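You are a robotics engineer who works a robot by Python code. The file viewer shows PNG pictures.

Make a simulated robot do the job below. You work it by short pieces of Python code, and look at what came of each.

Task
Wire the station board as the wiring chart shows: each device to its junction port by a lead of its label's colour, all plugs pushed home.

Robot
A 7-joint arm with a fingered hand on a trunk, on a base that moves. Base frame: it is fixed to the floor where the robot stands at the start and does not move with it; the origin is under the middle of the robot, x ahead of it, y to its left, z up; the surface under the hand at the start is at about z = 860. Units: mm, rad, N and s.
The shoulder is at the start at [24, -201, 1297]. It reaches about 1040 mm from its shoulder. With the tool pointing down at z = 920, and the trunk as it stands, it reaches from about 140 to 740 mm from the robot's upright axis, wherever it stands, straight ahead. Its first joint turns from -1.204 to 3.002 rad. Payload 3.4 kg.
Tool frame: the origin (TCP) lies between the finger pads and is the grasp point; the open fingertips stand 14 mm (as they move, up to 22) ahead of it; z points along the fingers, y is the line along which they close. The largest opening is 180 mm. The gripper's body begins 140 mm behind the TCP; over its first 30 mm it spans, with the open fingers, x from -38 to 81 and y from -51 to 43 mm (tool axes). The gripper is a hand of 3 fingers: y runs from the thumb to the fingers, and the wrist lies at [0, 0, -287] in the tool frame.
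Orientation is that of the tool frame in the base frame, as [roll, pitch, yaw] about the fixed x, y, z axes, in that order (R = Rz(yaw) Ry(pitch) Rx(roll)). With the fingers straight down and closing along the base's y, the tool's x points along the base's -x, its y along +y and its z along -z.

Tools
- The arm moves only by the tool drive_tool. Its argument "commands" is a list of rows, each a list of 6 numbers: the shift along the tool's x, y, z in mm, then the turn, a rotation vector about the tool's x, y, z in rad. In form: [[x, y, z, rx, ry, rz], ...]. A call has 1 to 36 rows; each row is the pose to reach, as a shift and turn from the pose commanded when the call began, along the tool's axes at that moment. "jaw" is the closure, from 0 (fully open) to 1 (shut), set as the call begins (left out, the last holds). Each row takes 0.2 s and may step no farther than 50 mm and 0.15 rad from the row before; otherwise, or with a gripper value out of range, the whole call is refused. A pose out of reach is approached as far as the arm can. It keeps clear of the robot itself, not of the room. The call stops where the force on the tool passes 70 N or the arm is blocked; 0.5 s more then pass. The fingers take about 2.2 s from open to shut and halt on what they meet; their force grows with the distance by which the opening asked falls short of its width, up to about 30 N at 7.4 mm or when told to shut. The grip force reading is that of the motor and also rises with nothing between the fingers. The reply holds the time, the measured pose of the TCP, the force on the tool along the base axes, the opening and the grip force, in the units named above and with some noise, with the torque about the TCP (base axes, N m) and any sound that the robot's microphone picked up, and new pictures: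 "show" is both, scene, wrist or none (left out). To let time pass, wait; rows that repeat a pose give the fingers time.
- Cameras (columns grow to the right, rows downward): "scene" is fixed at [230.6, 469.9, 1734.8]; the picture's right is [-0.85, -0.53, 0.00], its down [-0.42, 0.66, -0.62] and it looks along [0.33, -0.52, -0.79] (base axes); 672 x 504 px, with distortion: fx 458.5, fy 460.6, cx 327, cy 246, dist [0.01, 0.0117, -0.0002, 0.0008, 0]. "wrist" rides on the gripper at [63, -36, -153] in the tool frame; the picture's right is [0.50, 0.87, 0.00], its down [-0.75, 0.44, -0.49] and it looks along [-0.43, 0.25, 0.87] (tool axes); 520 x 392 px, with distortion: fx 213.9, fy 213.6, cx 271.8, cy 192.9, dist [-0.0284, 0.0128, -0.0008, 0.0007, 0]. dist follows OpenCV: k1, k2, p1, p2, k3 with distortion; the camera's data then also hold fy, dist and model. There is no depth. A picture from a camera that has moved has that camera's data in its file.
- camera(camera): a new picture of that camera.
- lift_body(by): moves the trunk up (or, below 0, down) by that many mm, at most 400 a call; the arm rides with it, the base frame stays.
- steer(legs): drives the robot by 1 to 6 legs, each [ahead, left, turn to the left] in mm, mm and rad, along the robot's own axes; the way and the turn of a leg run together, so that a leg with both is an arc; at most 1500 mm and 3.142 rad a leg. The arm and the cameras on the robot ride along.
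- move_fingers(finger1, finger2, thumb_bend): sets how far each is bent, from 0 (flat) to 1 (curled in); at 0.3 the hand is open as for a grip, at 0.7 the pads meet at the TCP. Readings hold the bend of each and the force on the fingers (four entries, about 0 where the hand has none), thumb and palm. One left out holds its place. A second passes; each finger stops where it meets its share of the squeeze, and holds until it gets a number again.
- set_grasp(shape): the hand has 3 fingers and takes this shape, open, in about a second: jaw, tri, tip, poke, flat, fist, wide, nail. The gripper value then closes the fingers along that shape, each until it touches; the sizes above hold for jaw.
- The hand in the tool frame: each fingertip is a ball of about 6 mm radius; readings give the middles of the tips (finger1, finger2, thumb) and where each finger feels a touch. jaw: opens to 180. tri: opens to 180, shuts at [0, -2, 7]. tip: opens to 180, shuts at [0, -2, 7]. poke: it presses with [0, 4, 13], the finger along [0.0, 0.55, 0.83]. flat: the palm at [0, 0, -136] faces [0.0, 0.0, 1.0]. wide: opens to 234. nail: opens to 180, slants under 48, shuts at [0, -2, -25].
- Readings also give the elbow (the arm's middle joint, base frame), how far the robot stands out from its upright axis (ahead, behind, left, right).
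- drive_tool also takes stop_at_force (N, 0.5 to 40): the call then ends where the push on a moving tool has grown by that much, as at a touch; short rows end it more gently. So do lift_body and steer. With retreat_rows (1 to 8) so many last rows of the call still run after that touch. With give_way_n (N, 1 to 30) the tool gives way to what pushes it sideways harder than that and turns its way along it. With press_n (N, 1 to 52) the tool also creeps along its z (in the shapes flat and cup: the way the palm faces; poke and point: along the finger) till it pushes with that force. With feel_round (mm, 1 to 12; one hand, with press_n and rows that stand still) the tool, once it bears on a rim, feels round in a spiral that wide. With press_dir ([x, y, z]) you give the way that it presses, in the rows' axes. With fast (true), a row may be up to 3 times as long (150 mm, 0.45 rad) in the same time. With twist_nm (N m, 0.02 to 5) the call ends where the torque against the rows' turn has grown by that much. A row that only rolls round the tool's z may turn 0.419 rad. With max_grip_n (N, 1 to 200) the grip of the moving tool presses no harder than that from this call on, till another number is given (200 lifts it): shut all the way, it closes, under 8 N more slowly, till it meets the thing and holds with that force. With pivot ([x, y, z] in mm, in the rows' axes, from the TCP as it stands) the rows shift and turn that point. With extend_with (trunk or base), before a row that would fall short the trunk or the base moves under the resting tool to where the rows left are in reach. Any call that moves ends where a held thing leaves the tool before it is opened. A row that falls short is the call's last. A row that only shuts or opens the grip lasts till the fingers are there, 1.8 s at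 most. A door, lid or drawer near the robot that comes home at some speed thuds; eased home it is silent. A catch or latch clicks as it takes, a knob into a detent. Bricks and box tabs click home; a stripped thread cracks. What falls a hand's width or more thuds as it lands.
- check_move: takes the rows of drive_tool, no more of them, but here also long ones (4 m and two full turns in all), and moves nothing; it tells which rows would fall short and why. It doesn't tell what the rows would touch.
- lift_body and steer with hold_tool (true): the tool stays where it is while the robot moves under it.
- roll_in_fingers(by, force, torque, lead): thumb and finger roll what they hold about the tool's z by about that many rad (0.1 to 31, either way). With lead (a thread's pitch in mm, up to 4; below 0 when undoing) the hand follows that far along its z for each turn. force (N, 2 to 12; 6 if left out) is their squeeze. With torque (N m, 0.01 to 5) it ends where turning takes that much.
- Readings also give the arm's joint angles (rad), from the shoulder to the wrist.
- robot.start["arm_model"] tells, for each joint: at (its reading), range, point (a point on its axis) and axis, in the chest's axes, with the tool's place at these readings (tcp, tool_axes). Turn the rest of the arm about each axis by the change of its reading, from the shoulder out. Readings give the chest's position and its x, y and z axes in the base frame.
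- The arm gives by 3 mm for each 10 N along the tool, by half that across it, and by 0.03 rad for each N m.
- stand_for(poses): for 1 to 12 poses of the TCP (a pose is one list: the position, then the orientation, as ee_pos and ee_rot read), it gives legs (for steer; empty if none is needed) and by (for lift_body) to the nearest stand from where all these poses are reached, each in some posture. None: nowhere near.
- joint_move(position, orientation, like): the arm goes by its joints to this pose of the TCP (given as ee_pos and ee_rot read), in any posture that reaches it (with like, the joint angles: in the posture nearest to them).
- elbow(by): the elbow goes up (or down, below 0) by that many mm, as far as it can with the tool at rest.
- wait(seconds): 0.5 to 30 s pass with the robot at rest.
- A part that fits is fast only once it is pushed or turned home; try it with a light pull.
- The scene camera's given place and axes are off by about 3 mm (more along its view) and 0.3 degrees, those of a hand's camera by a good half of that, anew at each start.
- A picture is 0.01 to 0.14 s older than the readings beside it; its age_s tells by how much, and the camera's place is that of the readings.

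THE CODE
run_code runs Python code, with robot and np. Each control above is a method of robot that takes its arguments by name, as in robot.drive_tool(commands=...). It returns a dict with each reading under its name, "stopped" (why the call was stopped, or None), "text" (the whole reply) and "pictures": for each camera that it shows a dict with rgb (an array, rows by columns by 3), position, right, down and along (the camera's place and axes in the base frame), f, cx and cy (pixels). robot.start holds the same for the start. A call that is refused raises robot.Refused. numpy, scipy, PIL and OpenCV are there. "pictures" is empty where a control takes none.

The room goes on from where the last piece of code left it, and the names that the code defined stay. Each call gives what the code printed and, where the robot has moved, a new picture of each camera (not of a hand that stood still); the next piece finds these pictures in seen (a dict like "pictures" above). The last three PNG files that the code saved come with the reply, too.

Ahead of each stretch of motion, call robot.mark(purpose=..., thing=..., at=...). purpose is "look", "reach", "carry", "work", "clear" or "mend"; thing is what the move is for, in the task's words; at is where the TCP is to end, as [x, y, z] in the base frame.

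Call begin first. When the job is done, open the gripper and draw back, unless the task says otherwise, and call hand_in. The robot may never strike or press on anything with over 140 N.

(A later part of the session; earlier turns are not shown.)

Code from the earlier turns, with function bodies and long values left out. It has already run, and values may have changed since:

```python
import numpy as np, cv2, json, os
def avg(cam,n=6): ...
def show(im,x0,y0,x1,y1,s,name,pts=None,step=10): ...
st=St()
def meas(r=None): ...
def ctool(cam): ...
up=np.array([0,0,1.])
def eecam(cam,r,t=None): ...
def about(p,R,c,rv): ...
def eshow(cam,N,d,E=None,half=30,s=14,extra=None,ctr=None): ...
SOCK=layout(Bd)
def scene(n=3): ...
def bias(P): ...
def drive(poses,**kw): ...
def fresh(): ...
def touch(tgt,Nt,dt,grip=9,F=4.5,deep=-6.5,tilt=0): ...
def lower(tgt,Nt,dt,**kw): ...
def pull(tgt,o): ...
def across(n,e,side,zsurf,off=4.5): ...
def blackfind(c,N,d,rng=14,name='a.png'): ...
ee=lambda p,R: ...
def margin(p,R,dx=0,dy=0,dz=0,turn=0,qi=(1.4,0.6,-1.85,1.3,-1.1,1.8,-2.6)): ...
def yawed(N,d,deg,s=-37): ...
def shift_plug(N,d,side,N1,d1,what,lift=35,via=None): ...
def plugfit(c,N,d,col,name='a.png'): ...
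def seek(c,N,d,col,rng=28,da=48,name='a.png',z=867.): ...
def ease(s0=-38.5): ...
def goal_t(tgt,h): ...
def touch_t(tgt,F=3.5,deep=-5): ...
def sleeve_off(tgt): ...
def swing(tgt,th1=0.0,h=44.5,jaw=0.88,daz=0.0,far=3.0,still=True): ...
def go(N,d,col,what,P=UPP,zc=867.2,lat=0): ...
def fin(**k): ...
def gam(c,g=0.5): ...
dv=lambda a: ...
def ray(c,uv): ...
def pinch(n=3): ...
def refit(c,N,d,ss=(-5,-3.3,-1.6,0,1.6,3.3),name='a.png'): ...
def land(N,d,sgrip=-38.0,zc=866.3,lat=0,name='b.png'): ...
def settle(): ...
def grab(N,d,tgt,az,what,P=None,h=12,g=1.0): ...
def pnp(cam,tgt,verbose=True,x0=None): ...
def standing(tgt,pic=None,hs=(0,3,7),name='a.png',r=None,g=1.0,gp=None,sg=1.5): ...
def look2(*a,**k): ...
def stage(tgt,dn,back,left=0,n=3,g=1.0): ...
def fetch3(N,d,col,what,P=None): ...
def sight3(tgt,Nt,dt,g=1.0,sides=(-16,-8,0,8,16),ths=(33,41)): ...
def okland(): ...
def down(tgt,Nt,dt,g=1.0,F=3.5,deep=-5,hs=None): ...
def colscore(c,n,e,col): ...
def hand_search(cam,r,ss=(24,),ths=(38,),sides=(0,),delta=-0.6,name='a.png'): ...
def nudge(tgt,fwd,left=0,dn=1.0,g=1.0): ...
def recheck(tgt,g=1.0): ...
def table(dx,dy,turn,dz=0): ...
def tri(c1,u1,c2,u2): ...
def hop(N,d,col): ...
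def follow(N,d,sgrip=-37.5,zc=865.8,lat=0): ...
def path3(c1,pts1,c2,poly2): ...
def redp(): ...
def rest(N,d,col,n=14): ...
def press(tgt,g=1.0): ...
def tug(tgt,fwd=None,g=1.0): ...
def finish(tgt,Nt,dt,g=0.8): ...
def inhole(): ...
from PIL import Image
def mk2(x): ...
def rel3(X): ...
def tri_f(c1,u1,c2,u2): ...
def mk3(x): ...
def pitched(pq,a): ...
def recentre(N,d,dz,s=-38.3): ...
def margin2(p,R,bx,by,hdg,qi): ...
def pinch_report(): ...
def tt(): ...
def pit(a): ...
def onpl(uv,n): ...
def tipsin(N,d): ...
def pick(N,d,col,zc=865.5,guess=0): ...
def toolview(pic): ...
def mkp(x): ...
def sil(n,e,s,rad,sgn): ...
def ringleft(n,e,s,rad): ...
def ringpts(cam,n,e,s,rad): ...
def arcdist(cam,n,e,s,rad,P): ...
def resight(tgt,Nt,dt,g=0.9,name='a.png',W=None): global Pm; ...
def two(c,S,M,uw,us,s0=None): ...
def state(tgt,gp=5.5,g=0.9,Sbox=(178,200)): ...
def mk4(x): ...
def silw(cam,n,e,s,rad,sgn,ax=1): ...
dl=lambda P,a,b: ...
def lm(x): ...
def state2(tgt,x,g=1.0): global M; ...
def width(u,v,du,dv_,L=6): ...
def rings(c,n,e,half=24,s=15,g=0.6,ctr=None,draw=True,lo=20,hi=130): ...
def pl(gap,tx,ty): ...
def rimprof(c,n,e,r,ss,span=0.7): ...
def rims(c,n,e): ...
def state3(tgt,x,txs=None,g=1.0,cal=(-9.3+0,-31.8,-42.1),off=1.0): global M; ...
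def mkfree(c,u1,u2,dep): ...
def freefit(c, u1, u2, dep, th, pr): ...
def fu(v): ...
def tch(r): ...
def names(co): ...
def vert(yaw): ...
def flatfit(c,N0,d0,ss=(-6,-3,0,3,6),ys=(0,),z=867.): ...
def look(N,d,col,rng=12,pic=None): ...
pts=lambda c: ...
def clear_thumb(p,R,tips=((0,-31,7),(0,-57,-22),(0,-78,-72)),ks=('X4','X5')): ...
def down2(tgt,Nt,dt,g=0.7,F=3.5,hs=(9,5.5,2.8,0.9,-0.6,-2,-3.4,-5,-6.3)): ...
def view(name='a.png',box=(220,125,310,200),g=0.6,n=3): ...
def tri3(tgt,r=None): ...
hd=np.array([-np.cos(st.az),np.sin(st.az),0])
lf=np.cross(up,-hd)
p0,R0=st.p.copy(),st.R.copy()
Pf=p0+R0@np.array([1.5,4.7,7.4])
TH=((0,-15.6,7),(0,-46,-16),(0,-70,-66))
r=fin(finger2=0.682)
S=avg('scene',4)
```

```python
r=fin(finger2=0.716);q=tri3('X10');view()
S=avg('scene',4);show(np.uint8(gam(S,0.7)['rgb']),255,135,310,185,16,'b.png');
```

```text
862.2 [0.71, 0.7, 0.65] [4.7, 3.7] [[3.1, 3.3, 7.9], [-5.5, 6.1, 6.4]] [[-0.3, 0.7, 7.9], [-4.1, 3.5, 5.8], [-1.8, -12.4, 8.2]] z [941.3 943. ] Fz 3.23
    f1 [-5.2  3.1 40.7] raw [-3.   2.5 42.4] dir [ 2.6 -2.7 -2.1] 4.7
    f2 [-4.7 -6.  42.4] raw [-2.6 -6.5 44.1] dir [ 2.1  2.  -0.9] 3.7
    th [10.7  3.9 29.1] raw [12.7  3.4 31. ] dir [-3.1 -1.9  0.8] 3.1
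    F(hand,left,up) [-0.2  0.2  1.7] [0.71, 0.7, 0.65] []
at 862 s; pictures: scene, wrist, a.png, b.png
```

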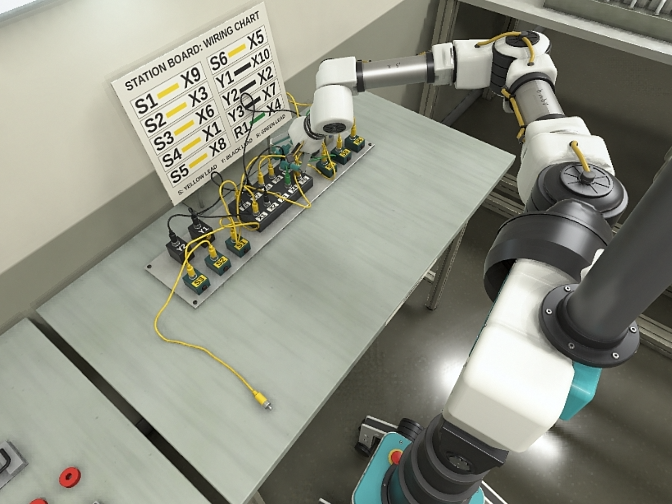

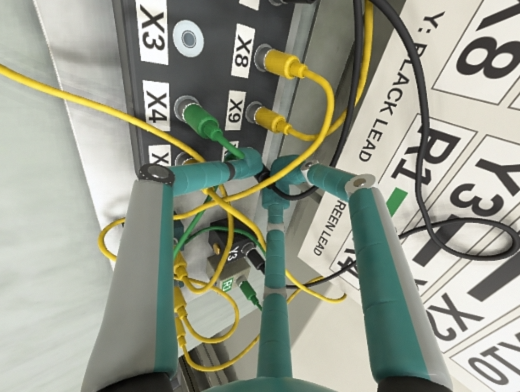

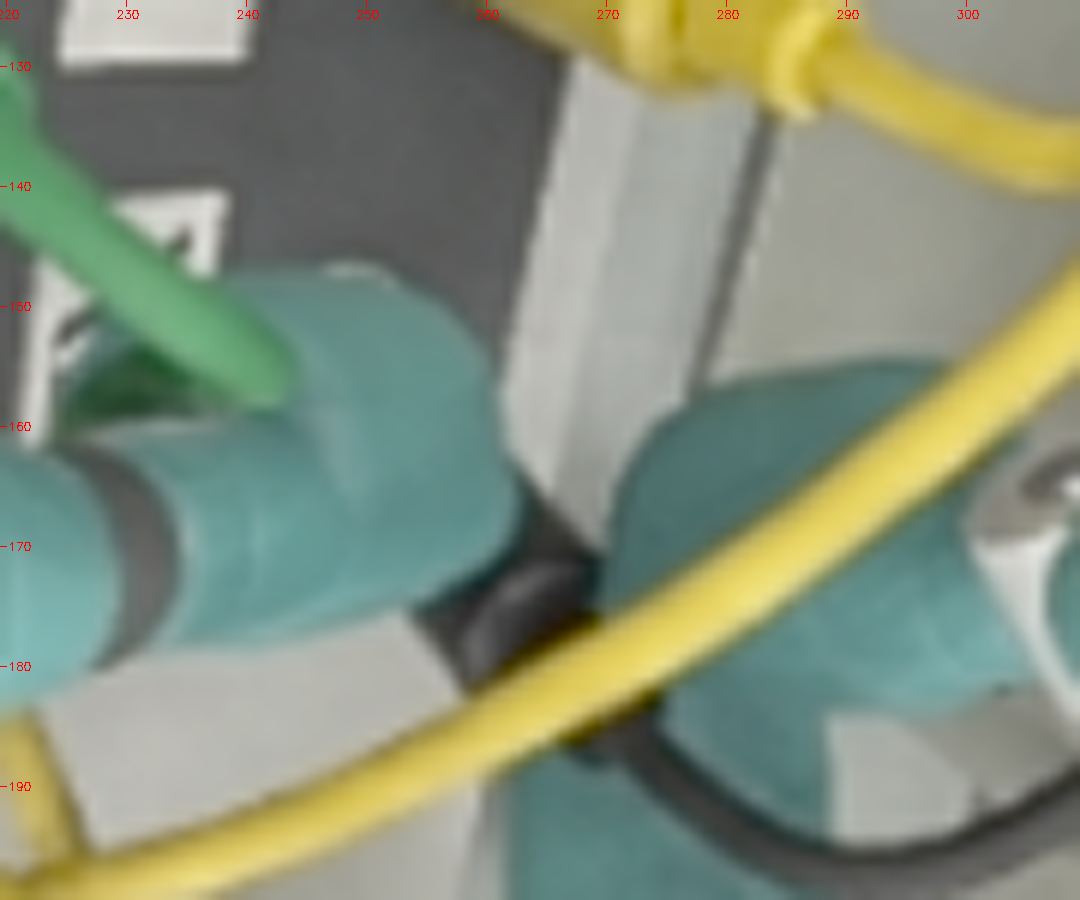

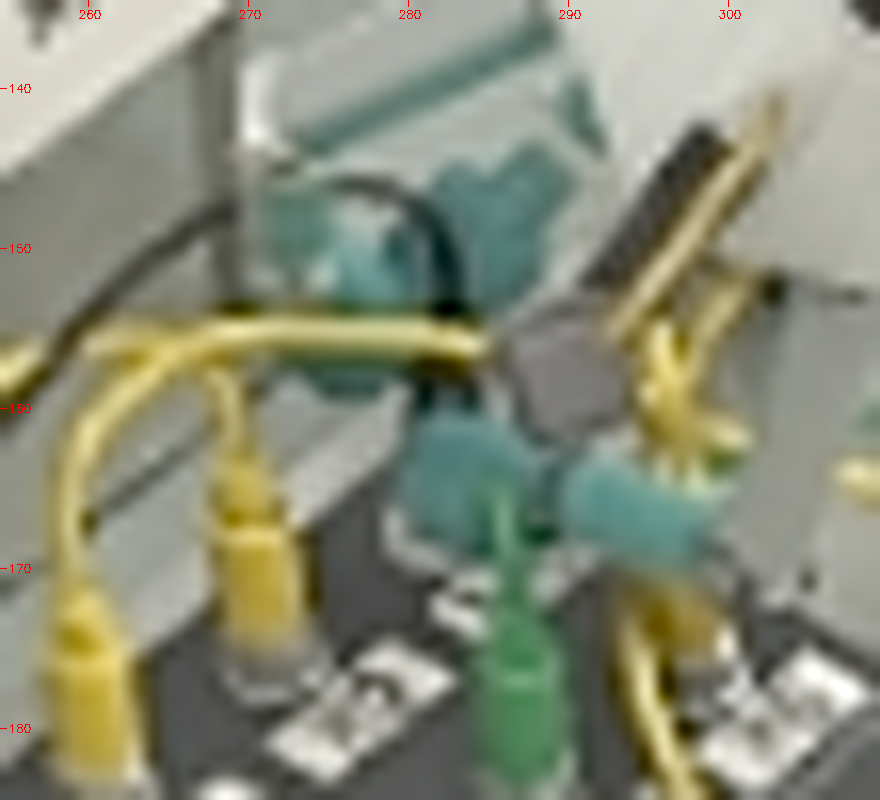

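```python
p0,R0=st.p.copy(),st.R.copy()
r=drive([(p0-hd*0.7*f+lf*2.2*min(1,f*1.5)-up*7*f,R0) for f in (.28,.58,.84,1)],show='wrist');print(r['time'],r['stopped'],r['ee_pos'],r['fingertips'])
q=tri3('X10');view()
S=avg('scene',4);show(np.uint8(gam(S,0.7)['rgb']),255,135,310,185,16,'b.png');
```

```text
863.3 None [820.5, -241.4, 942.1] [[2.7, 6.3, 7.8], [-5.1, 7.7, 6.5], [0.0, -14.3, 6.1]]
    f1 [-7.   4.4 39.7] raw [-4.7  3.8 41.4] dir [ 2.6 -2.8 -2.9] 6.2
    f2 [-5.8 -3.6 40.5] raw [-3.6 -4.1 42.1] dir [ 2.5  1.4 -0.3] 5.4
    th [10.3  6.5 27.8] raw [12.4  6.  29.7] dir [-3.7 -2.6  1.3] 4.2
    F(hand,left,up) [0.4 0.4 8.9] [0.7, 0.69, 0.66] []
at 863 s; pictures: scene, wrist, a.png, b.png
```

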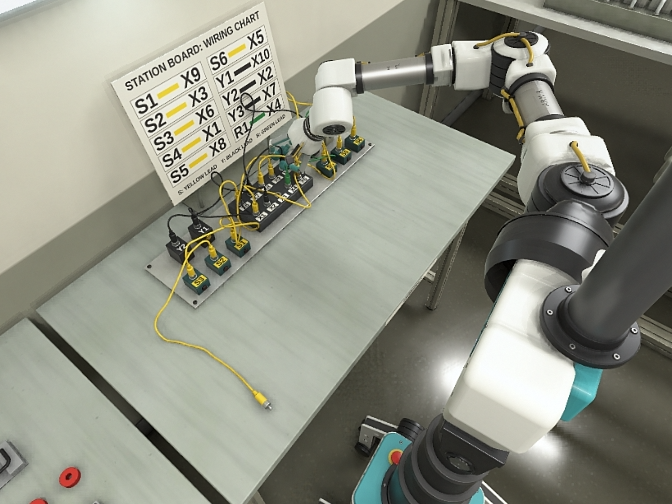

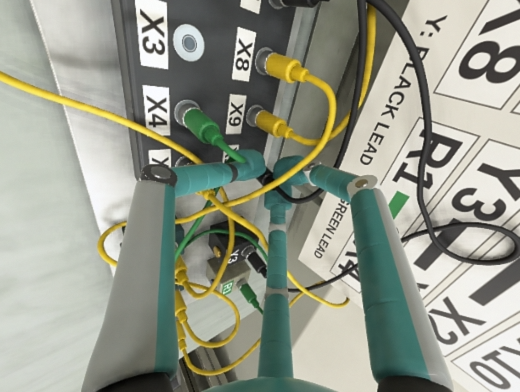

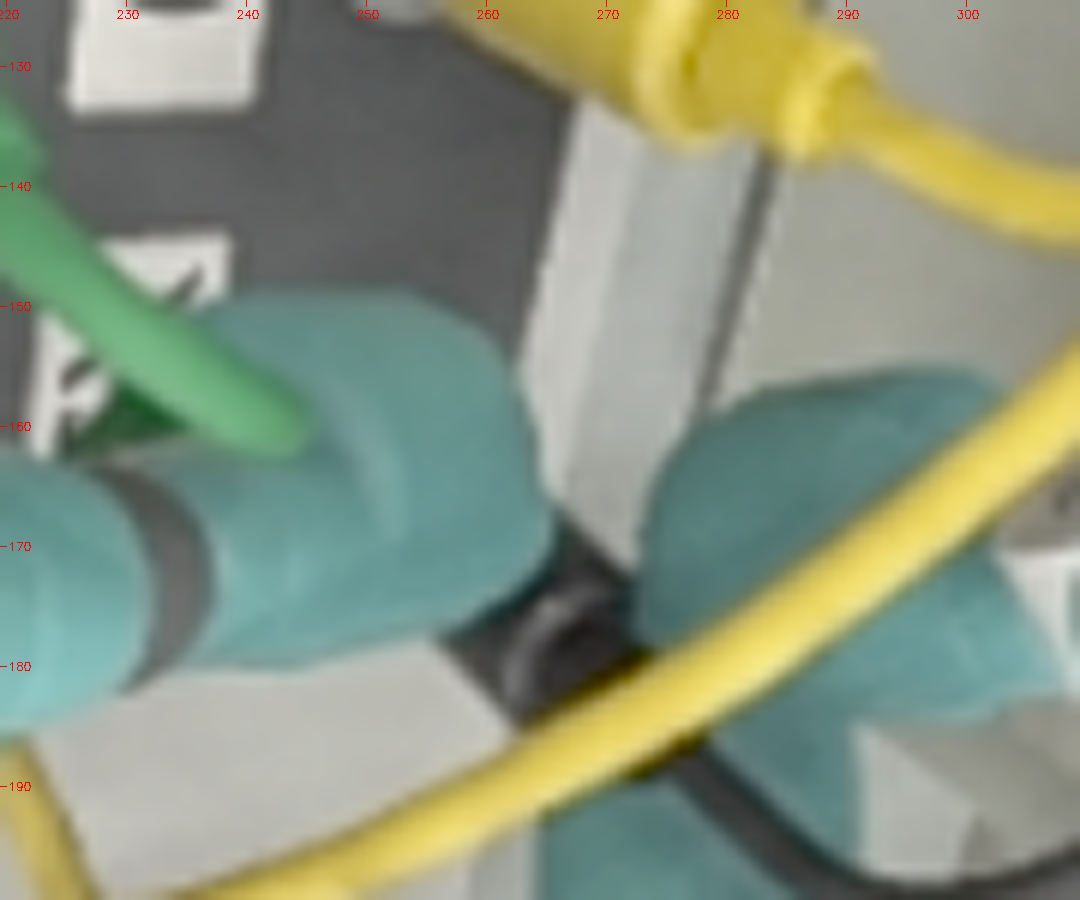

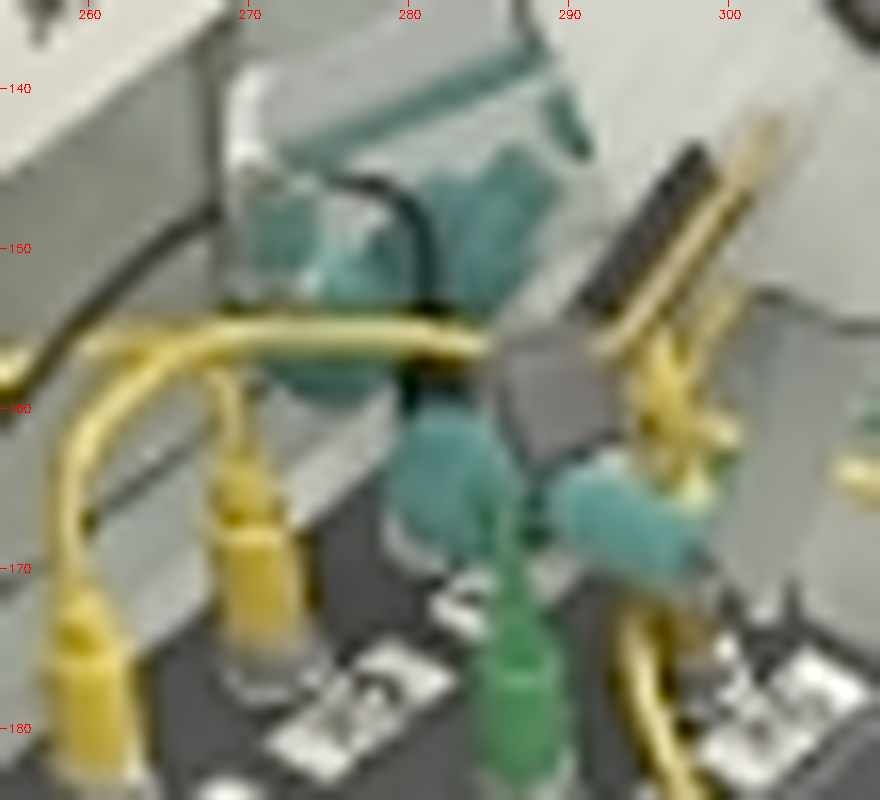

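```python
p0,R0=st.p.copy(),st.R.copy()
r=drive([(p0+hd*0.3*f-up*7*f,R0) for f in (.28,.58,.84,1)],show='wrist');print(r['time'],r['stopped'],r['ee_pos'],r['fingertips'])
q=tri3('X10');view()
S=avg('scene',4);show(np.uint8(gam(S,0.7)['rgb']),255,135,310,185,16,'b.png');
```

```text
865.0 stopped in row 4: the held thing left the tool; the commanded pose is now the measured one [822.5, -240.6, 932.5] [[2.1, 1.9, 8.2], [-3.2, 8.1, 7.0], [-0.1, -15.0, 5.6]]
    f1 [-5.5  6.  26.9] raw [-3.3  5.4 28.7] dir [ 1.9 -3.   1.7] 4.4
    f2 [-8.5 -0.6 30.9] raw [-6.3 -1.1 32.6] dir [ 4.5 -0.7  1.3] 4.5
    th [ 9.5  7.7 18.2] raw [11.5  7.2 20.1] dir [-3.2 -2.7 -3.6] 4.0
    F(hand,left,up) [-3.5  3.9  1.2] [0.71, 0.7, 0.65] []
at 865 s; pictures: scene, wrist, a.png, b.png
```

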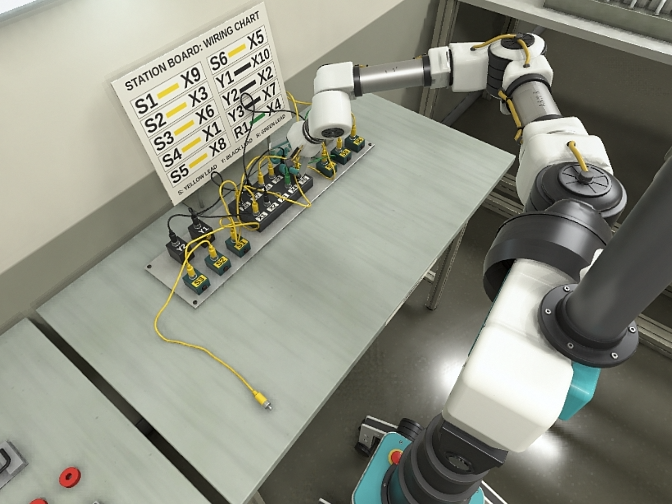

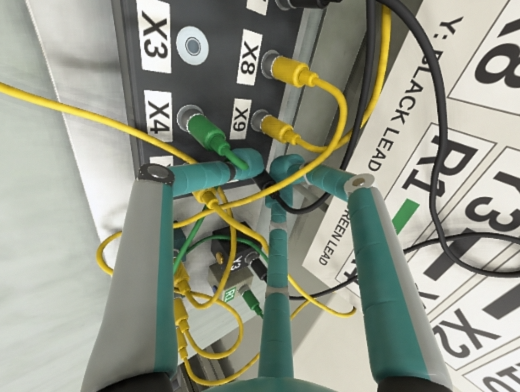

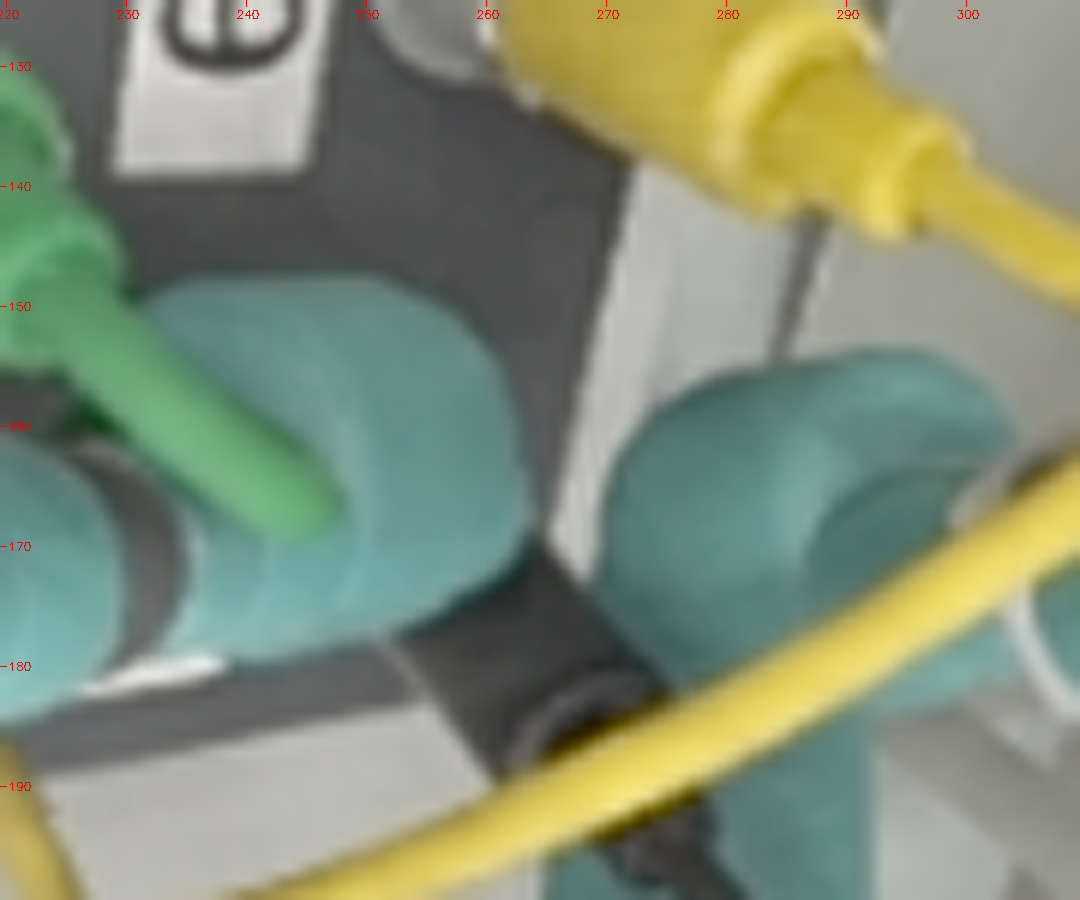

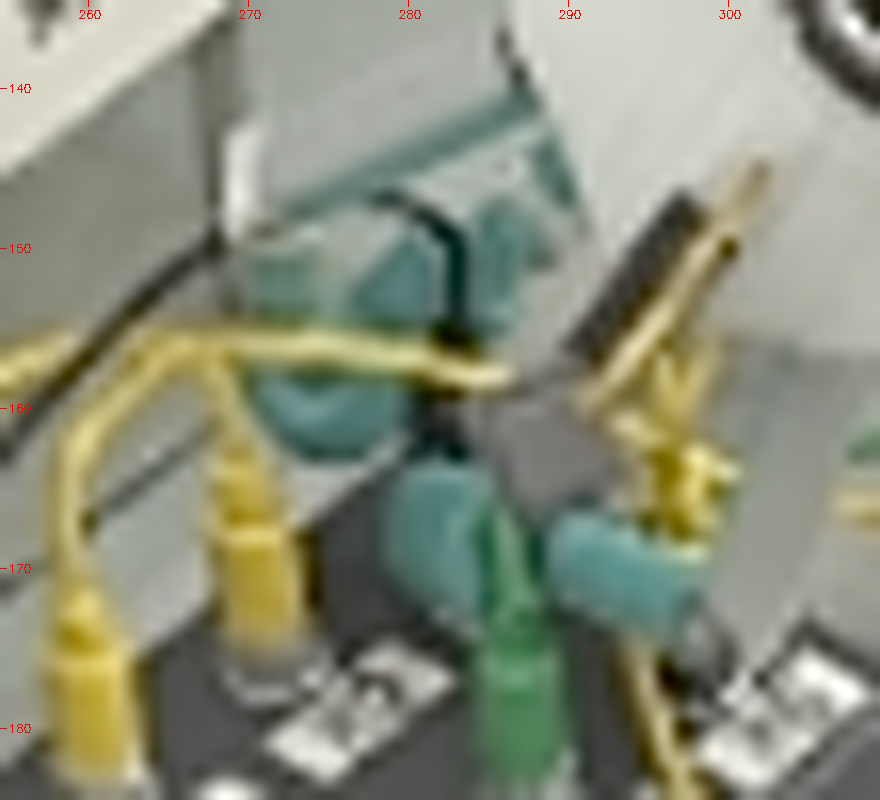

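```python
print(r['text'])
fresh();W=avg('wrist',5);c,o,EE=pnp(eecam(W,st.r),'X10',x0=st.x0);st.cam=c;print(ctool(c)[0]-meas()[0])
M=SOCK['X10'];cg=gam(c,0.6)
ims=[]
for gp,lh,ll in ((0,2,-3),(3,2.5,-4),(6,2.5,-4),(6,0,0)):
    e=-(up*30+hd*lh+lf*ll);e/=np.linalg.norm(e);n=M-e*gp
    ims.append(eshow(cg,n,e,None,half=24,s=12,ctr=np.array([266,182])))
Image.fromarray(np.vstack([np.hstack(ims[:2]),np.hstack(ims[2:])]).astype(np.uint8)).save('a.png')
S=avg('scene',8);Sg=gam(S,0.7);ims=[]
for gp,lh,ll in ((0,2,-3),(3,2.5,-4),(6,2.5,-4),(6,0,0)):
    e=-(up*30+hd*lh+lf*ll);e/=np.linalg.norm(e);n=M-e*gp
    ims.append(eshow(scene(1)|{'rgb':Sg['rgb']},n,e,None,half=16,s=18,ctr=np.array([280,163])))
Image.fromarray(np.vstack([np.hstack(ims[:2]),np.hstack(ims[2:])]).astype(np.uint8)).save('b.png')
```

```text
time: 865.0
ee_pos: [822.5, -240.6, 932.5]
ee_rot: [2.478, -0.143, 1.196]
force: [4.2, 3.2, 1.2]
moment: [0.09, 0.05, 0.0]
opening: 2.9
grip_force: 5.8
shape: fingers
bend: [0.71, 0.7, 0.65]
finger forces: [4.4, 4.5, 0.0, 0.0, 4.0, 0.1]
fingertips: [[2.1, 1.9, 8.2], [-3.2, 8.1, 7.0], [-0.1, -15.0, 5.6]]
touch: [[-0.9, 2.2, 5.7], [-4.5, 5.6, 3.2], [-2.7, -14.1, 10.4]]
joint angles: [1.522, 1.159, -1.698, 1.681, -2.169, 0.916, -1.965]
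elbow: [358.0, -393.4, 1259.7]
joints allow a turn about the tool's z of: [5.236, -1.047]
trunk travel left (down, up): [-384.0, 158.0]
robot x, y, heading: [156.4, 149.3, -0.015]
stands out: [692.0, 283.0, 266.0, 619.0]
chest position: [163.3, 145.6, 1278.2]
chest axes: [[0.9997, -0.0102, -0.023], [0.0103, 0.9999, 0.0046], [0.023, -0.0049, 0.9997]]
stopped in row 4: the held thing left the tool; the commanded pose is now the measured one
pnp [-0.14  1.32 -0.51  2.1   0.34  3.62] {'X3': 0.01} TCP shift [ 0.15  1.9  -0.73]
[ 0.15  1.9  -0.73]
at 865 s; pictures: a.png, b.png
```

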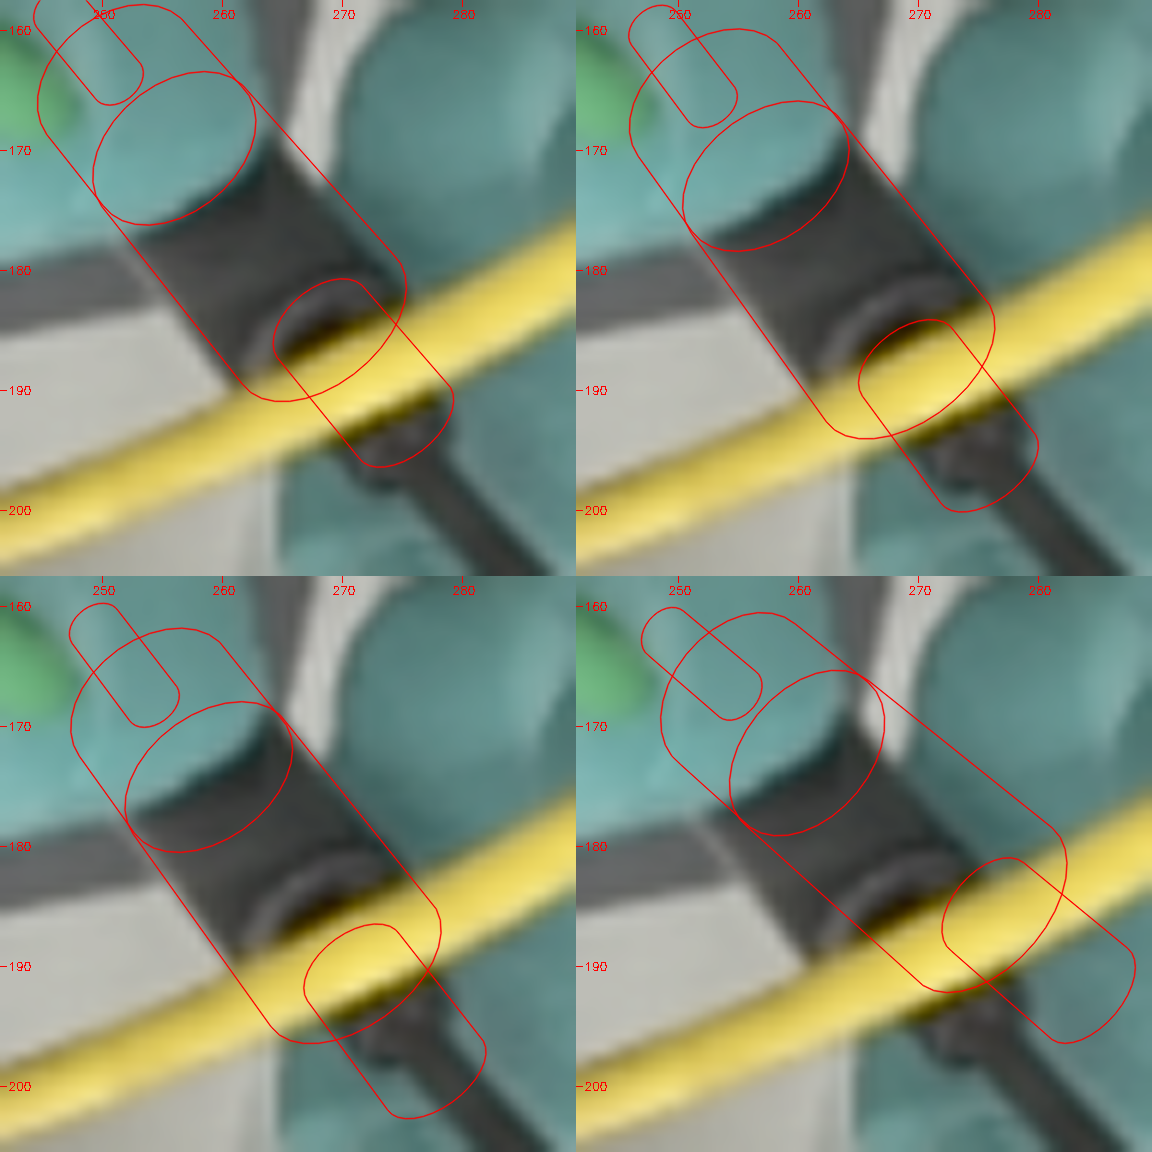

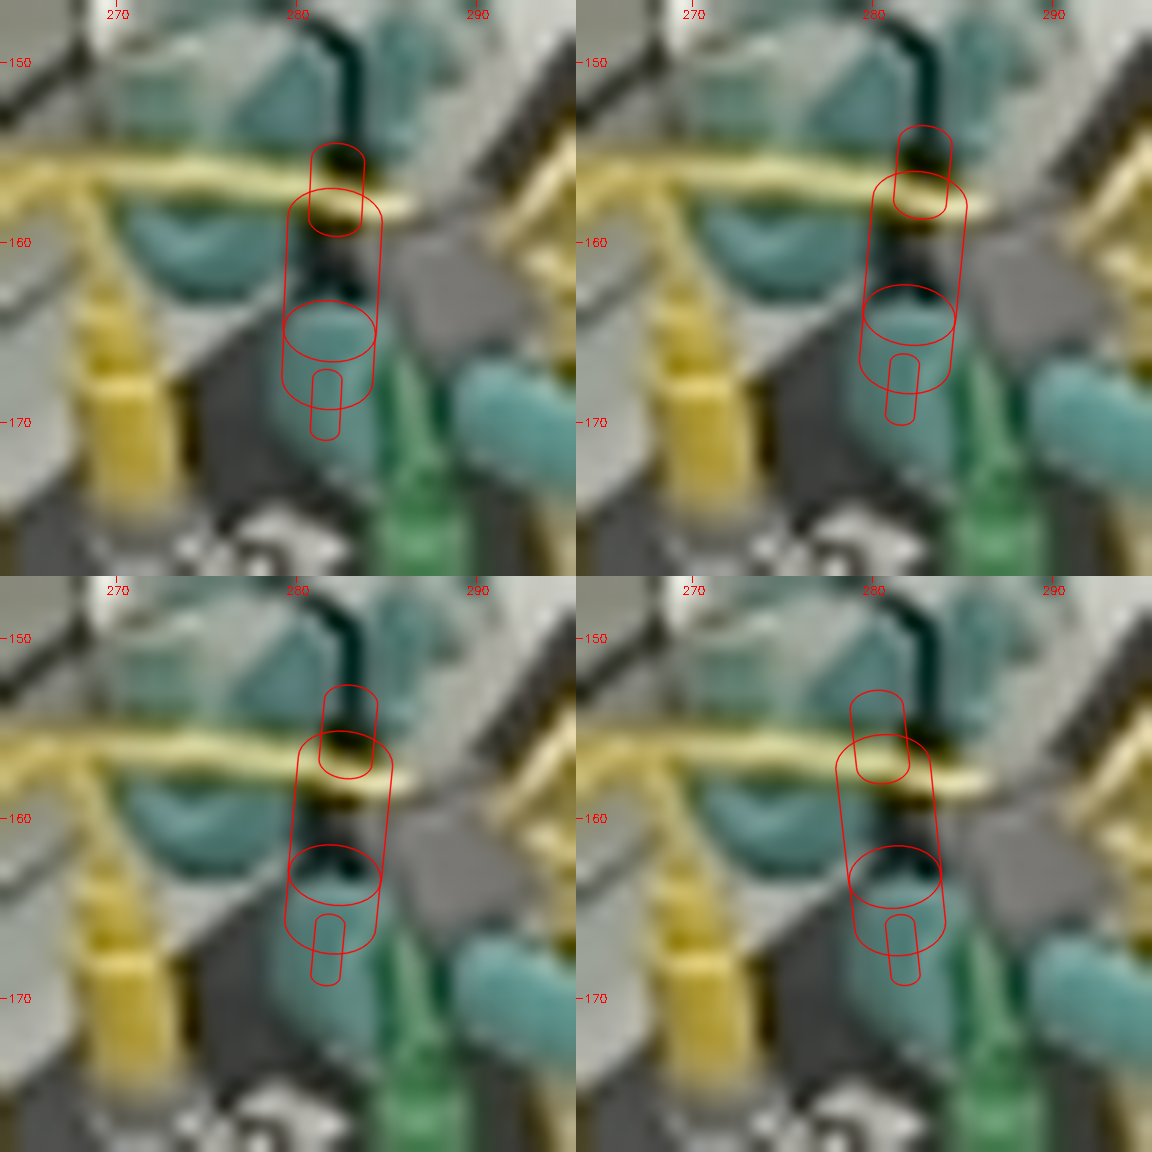

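```python
p0,R0=st.p.copy(),st.R.copy();st.dp=np.array([0.5,1.6,-0.5])
robot.mark(purpose='mend',thing='pinch the plug in X10 again',at=[float(v) for v in p0+up*13+hd*5])
r=drive([(p0+(-hd*3.0+lf*3.2-up*0.8)*f,R0) for f in (.55,1)],show='wrist',max_grip_n=12);print(r['time'],r['stopped'],r['ee_pos'],r['fingertips'])
q=tri3('X10');view()
S=avg('scene',4);show(np.uint8(gam(S,0.7)['rgb']),255,135,310,185,16,'b.png');
```

```text
866.3 stopped in row 2: the held thing left the tool; the commanded pose is now the measured one [824.8, -238.6, 932.2] [[1.1, -0.5, 6.4], [-4.3, 6.0, 7.2], [-0.3, -16.2, 7.4]]
    f1 [-3.8  8.2 26.2] raw [-2.1  7.4 28.2] dir None 0.0
    f2 [-8.3  1.4 28.8] raw [-6.5  0.7 30.7] dir None 0.0
    th [ 7.9 10.4 15.5] raw [ 9.5  9.6 17.6] dir [-2.4 -5.1 -0.1] 2.2
    F(hand,left,up) [-0.3  1.4  1.1] [0.72, 0.7, 0.66] []
at 866 s; pictures: scene, wrist, a.png, b.png
```

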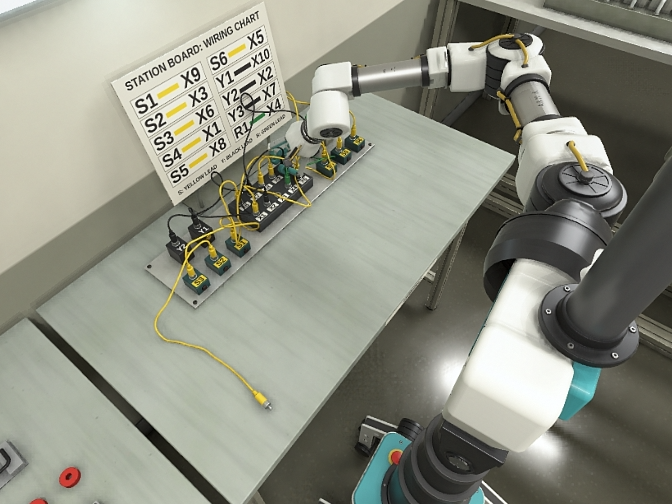

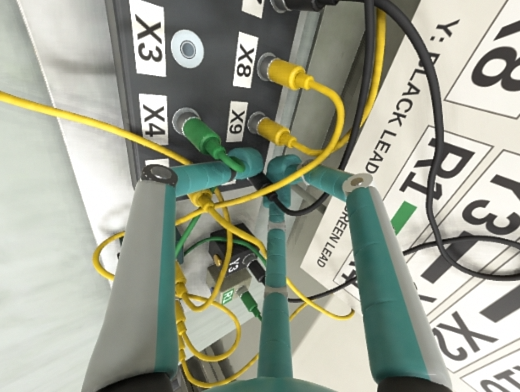

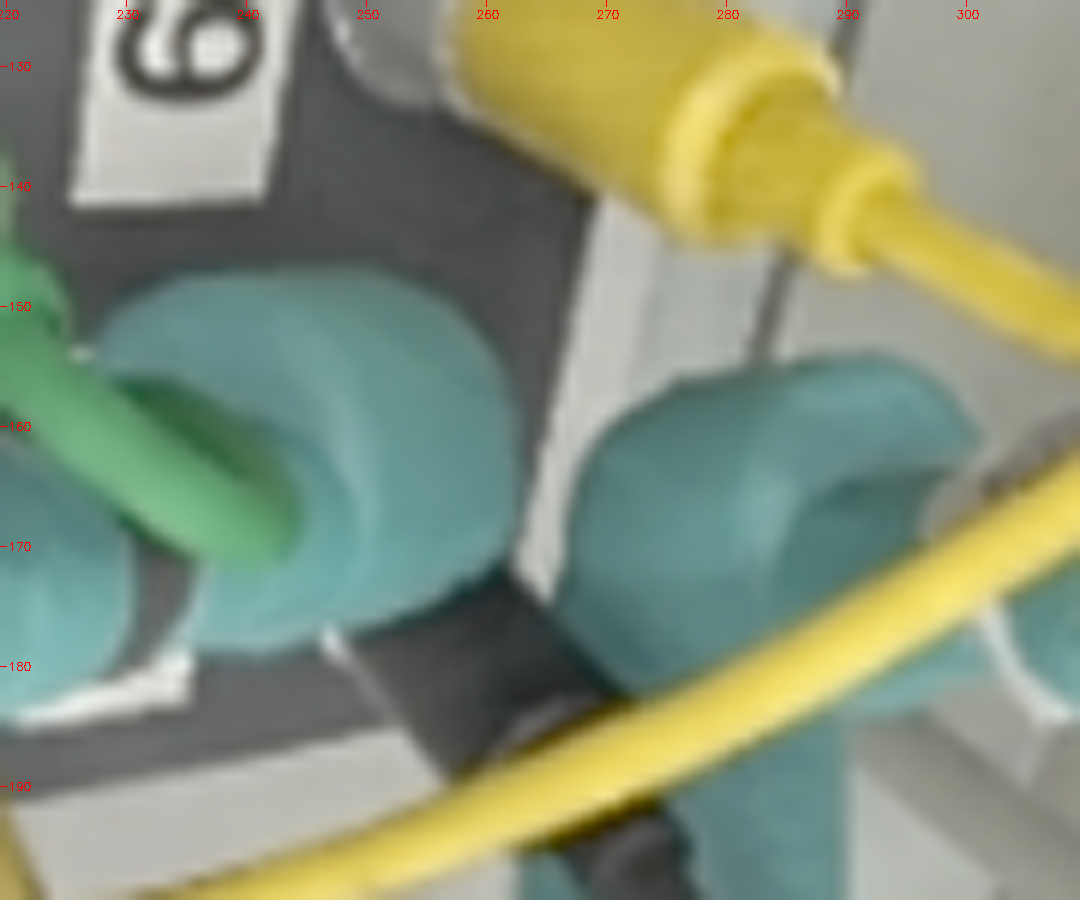

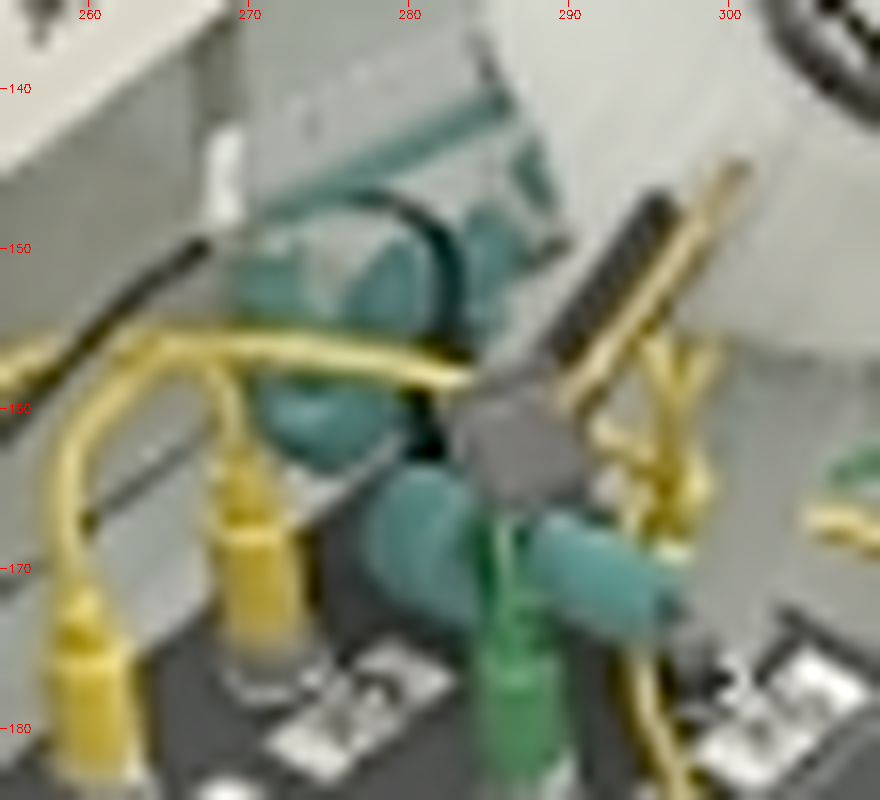

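```python
r=fin(finger1=0.648,finger2=0.645,thumb_bend=0.625);q=tri3('X10');view()
fresh();gp,sl=standing('X10',hs=(1,4),g=0.7,gp=2.5,sg=3.0,name='c.png')
S=avg('scene',4);show(np.uint8(gam(S,0.7)['rgb']),255,135,310,185,16,'b.png');
```

```text
867.3 [0.65, 0.64, 0.62] [0.0, 0.0] [[14.8, 9.1, 7.0], [-18.9, 8.3, 7.5]] None z [934.6 929. ] Fz 1.46
    f1 [-13.8  19.1  33.8] raw [-11.9  18.2  35.7] dir None 0.0
    f2 [ -7.1 -13.9  28.2] raw [ -5.5 -14.5  30. ] dir None 0.0
    th [14.3 12.1 11.4] raw [15.8 11.3 13.6] dir None 0.1
    F(hand,left,up) [ 0.1 -0.1  0.4] [0.65, 0.64, 0.62] []
no rings
score 45 gap 2.5 rms 0.31 sleeve (toward hand, left, up) [-0.7  1.2 38.5]
at 868 s; pictures: scene, wrist, a.png, c.png, b.png
```

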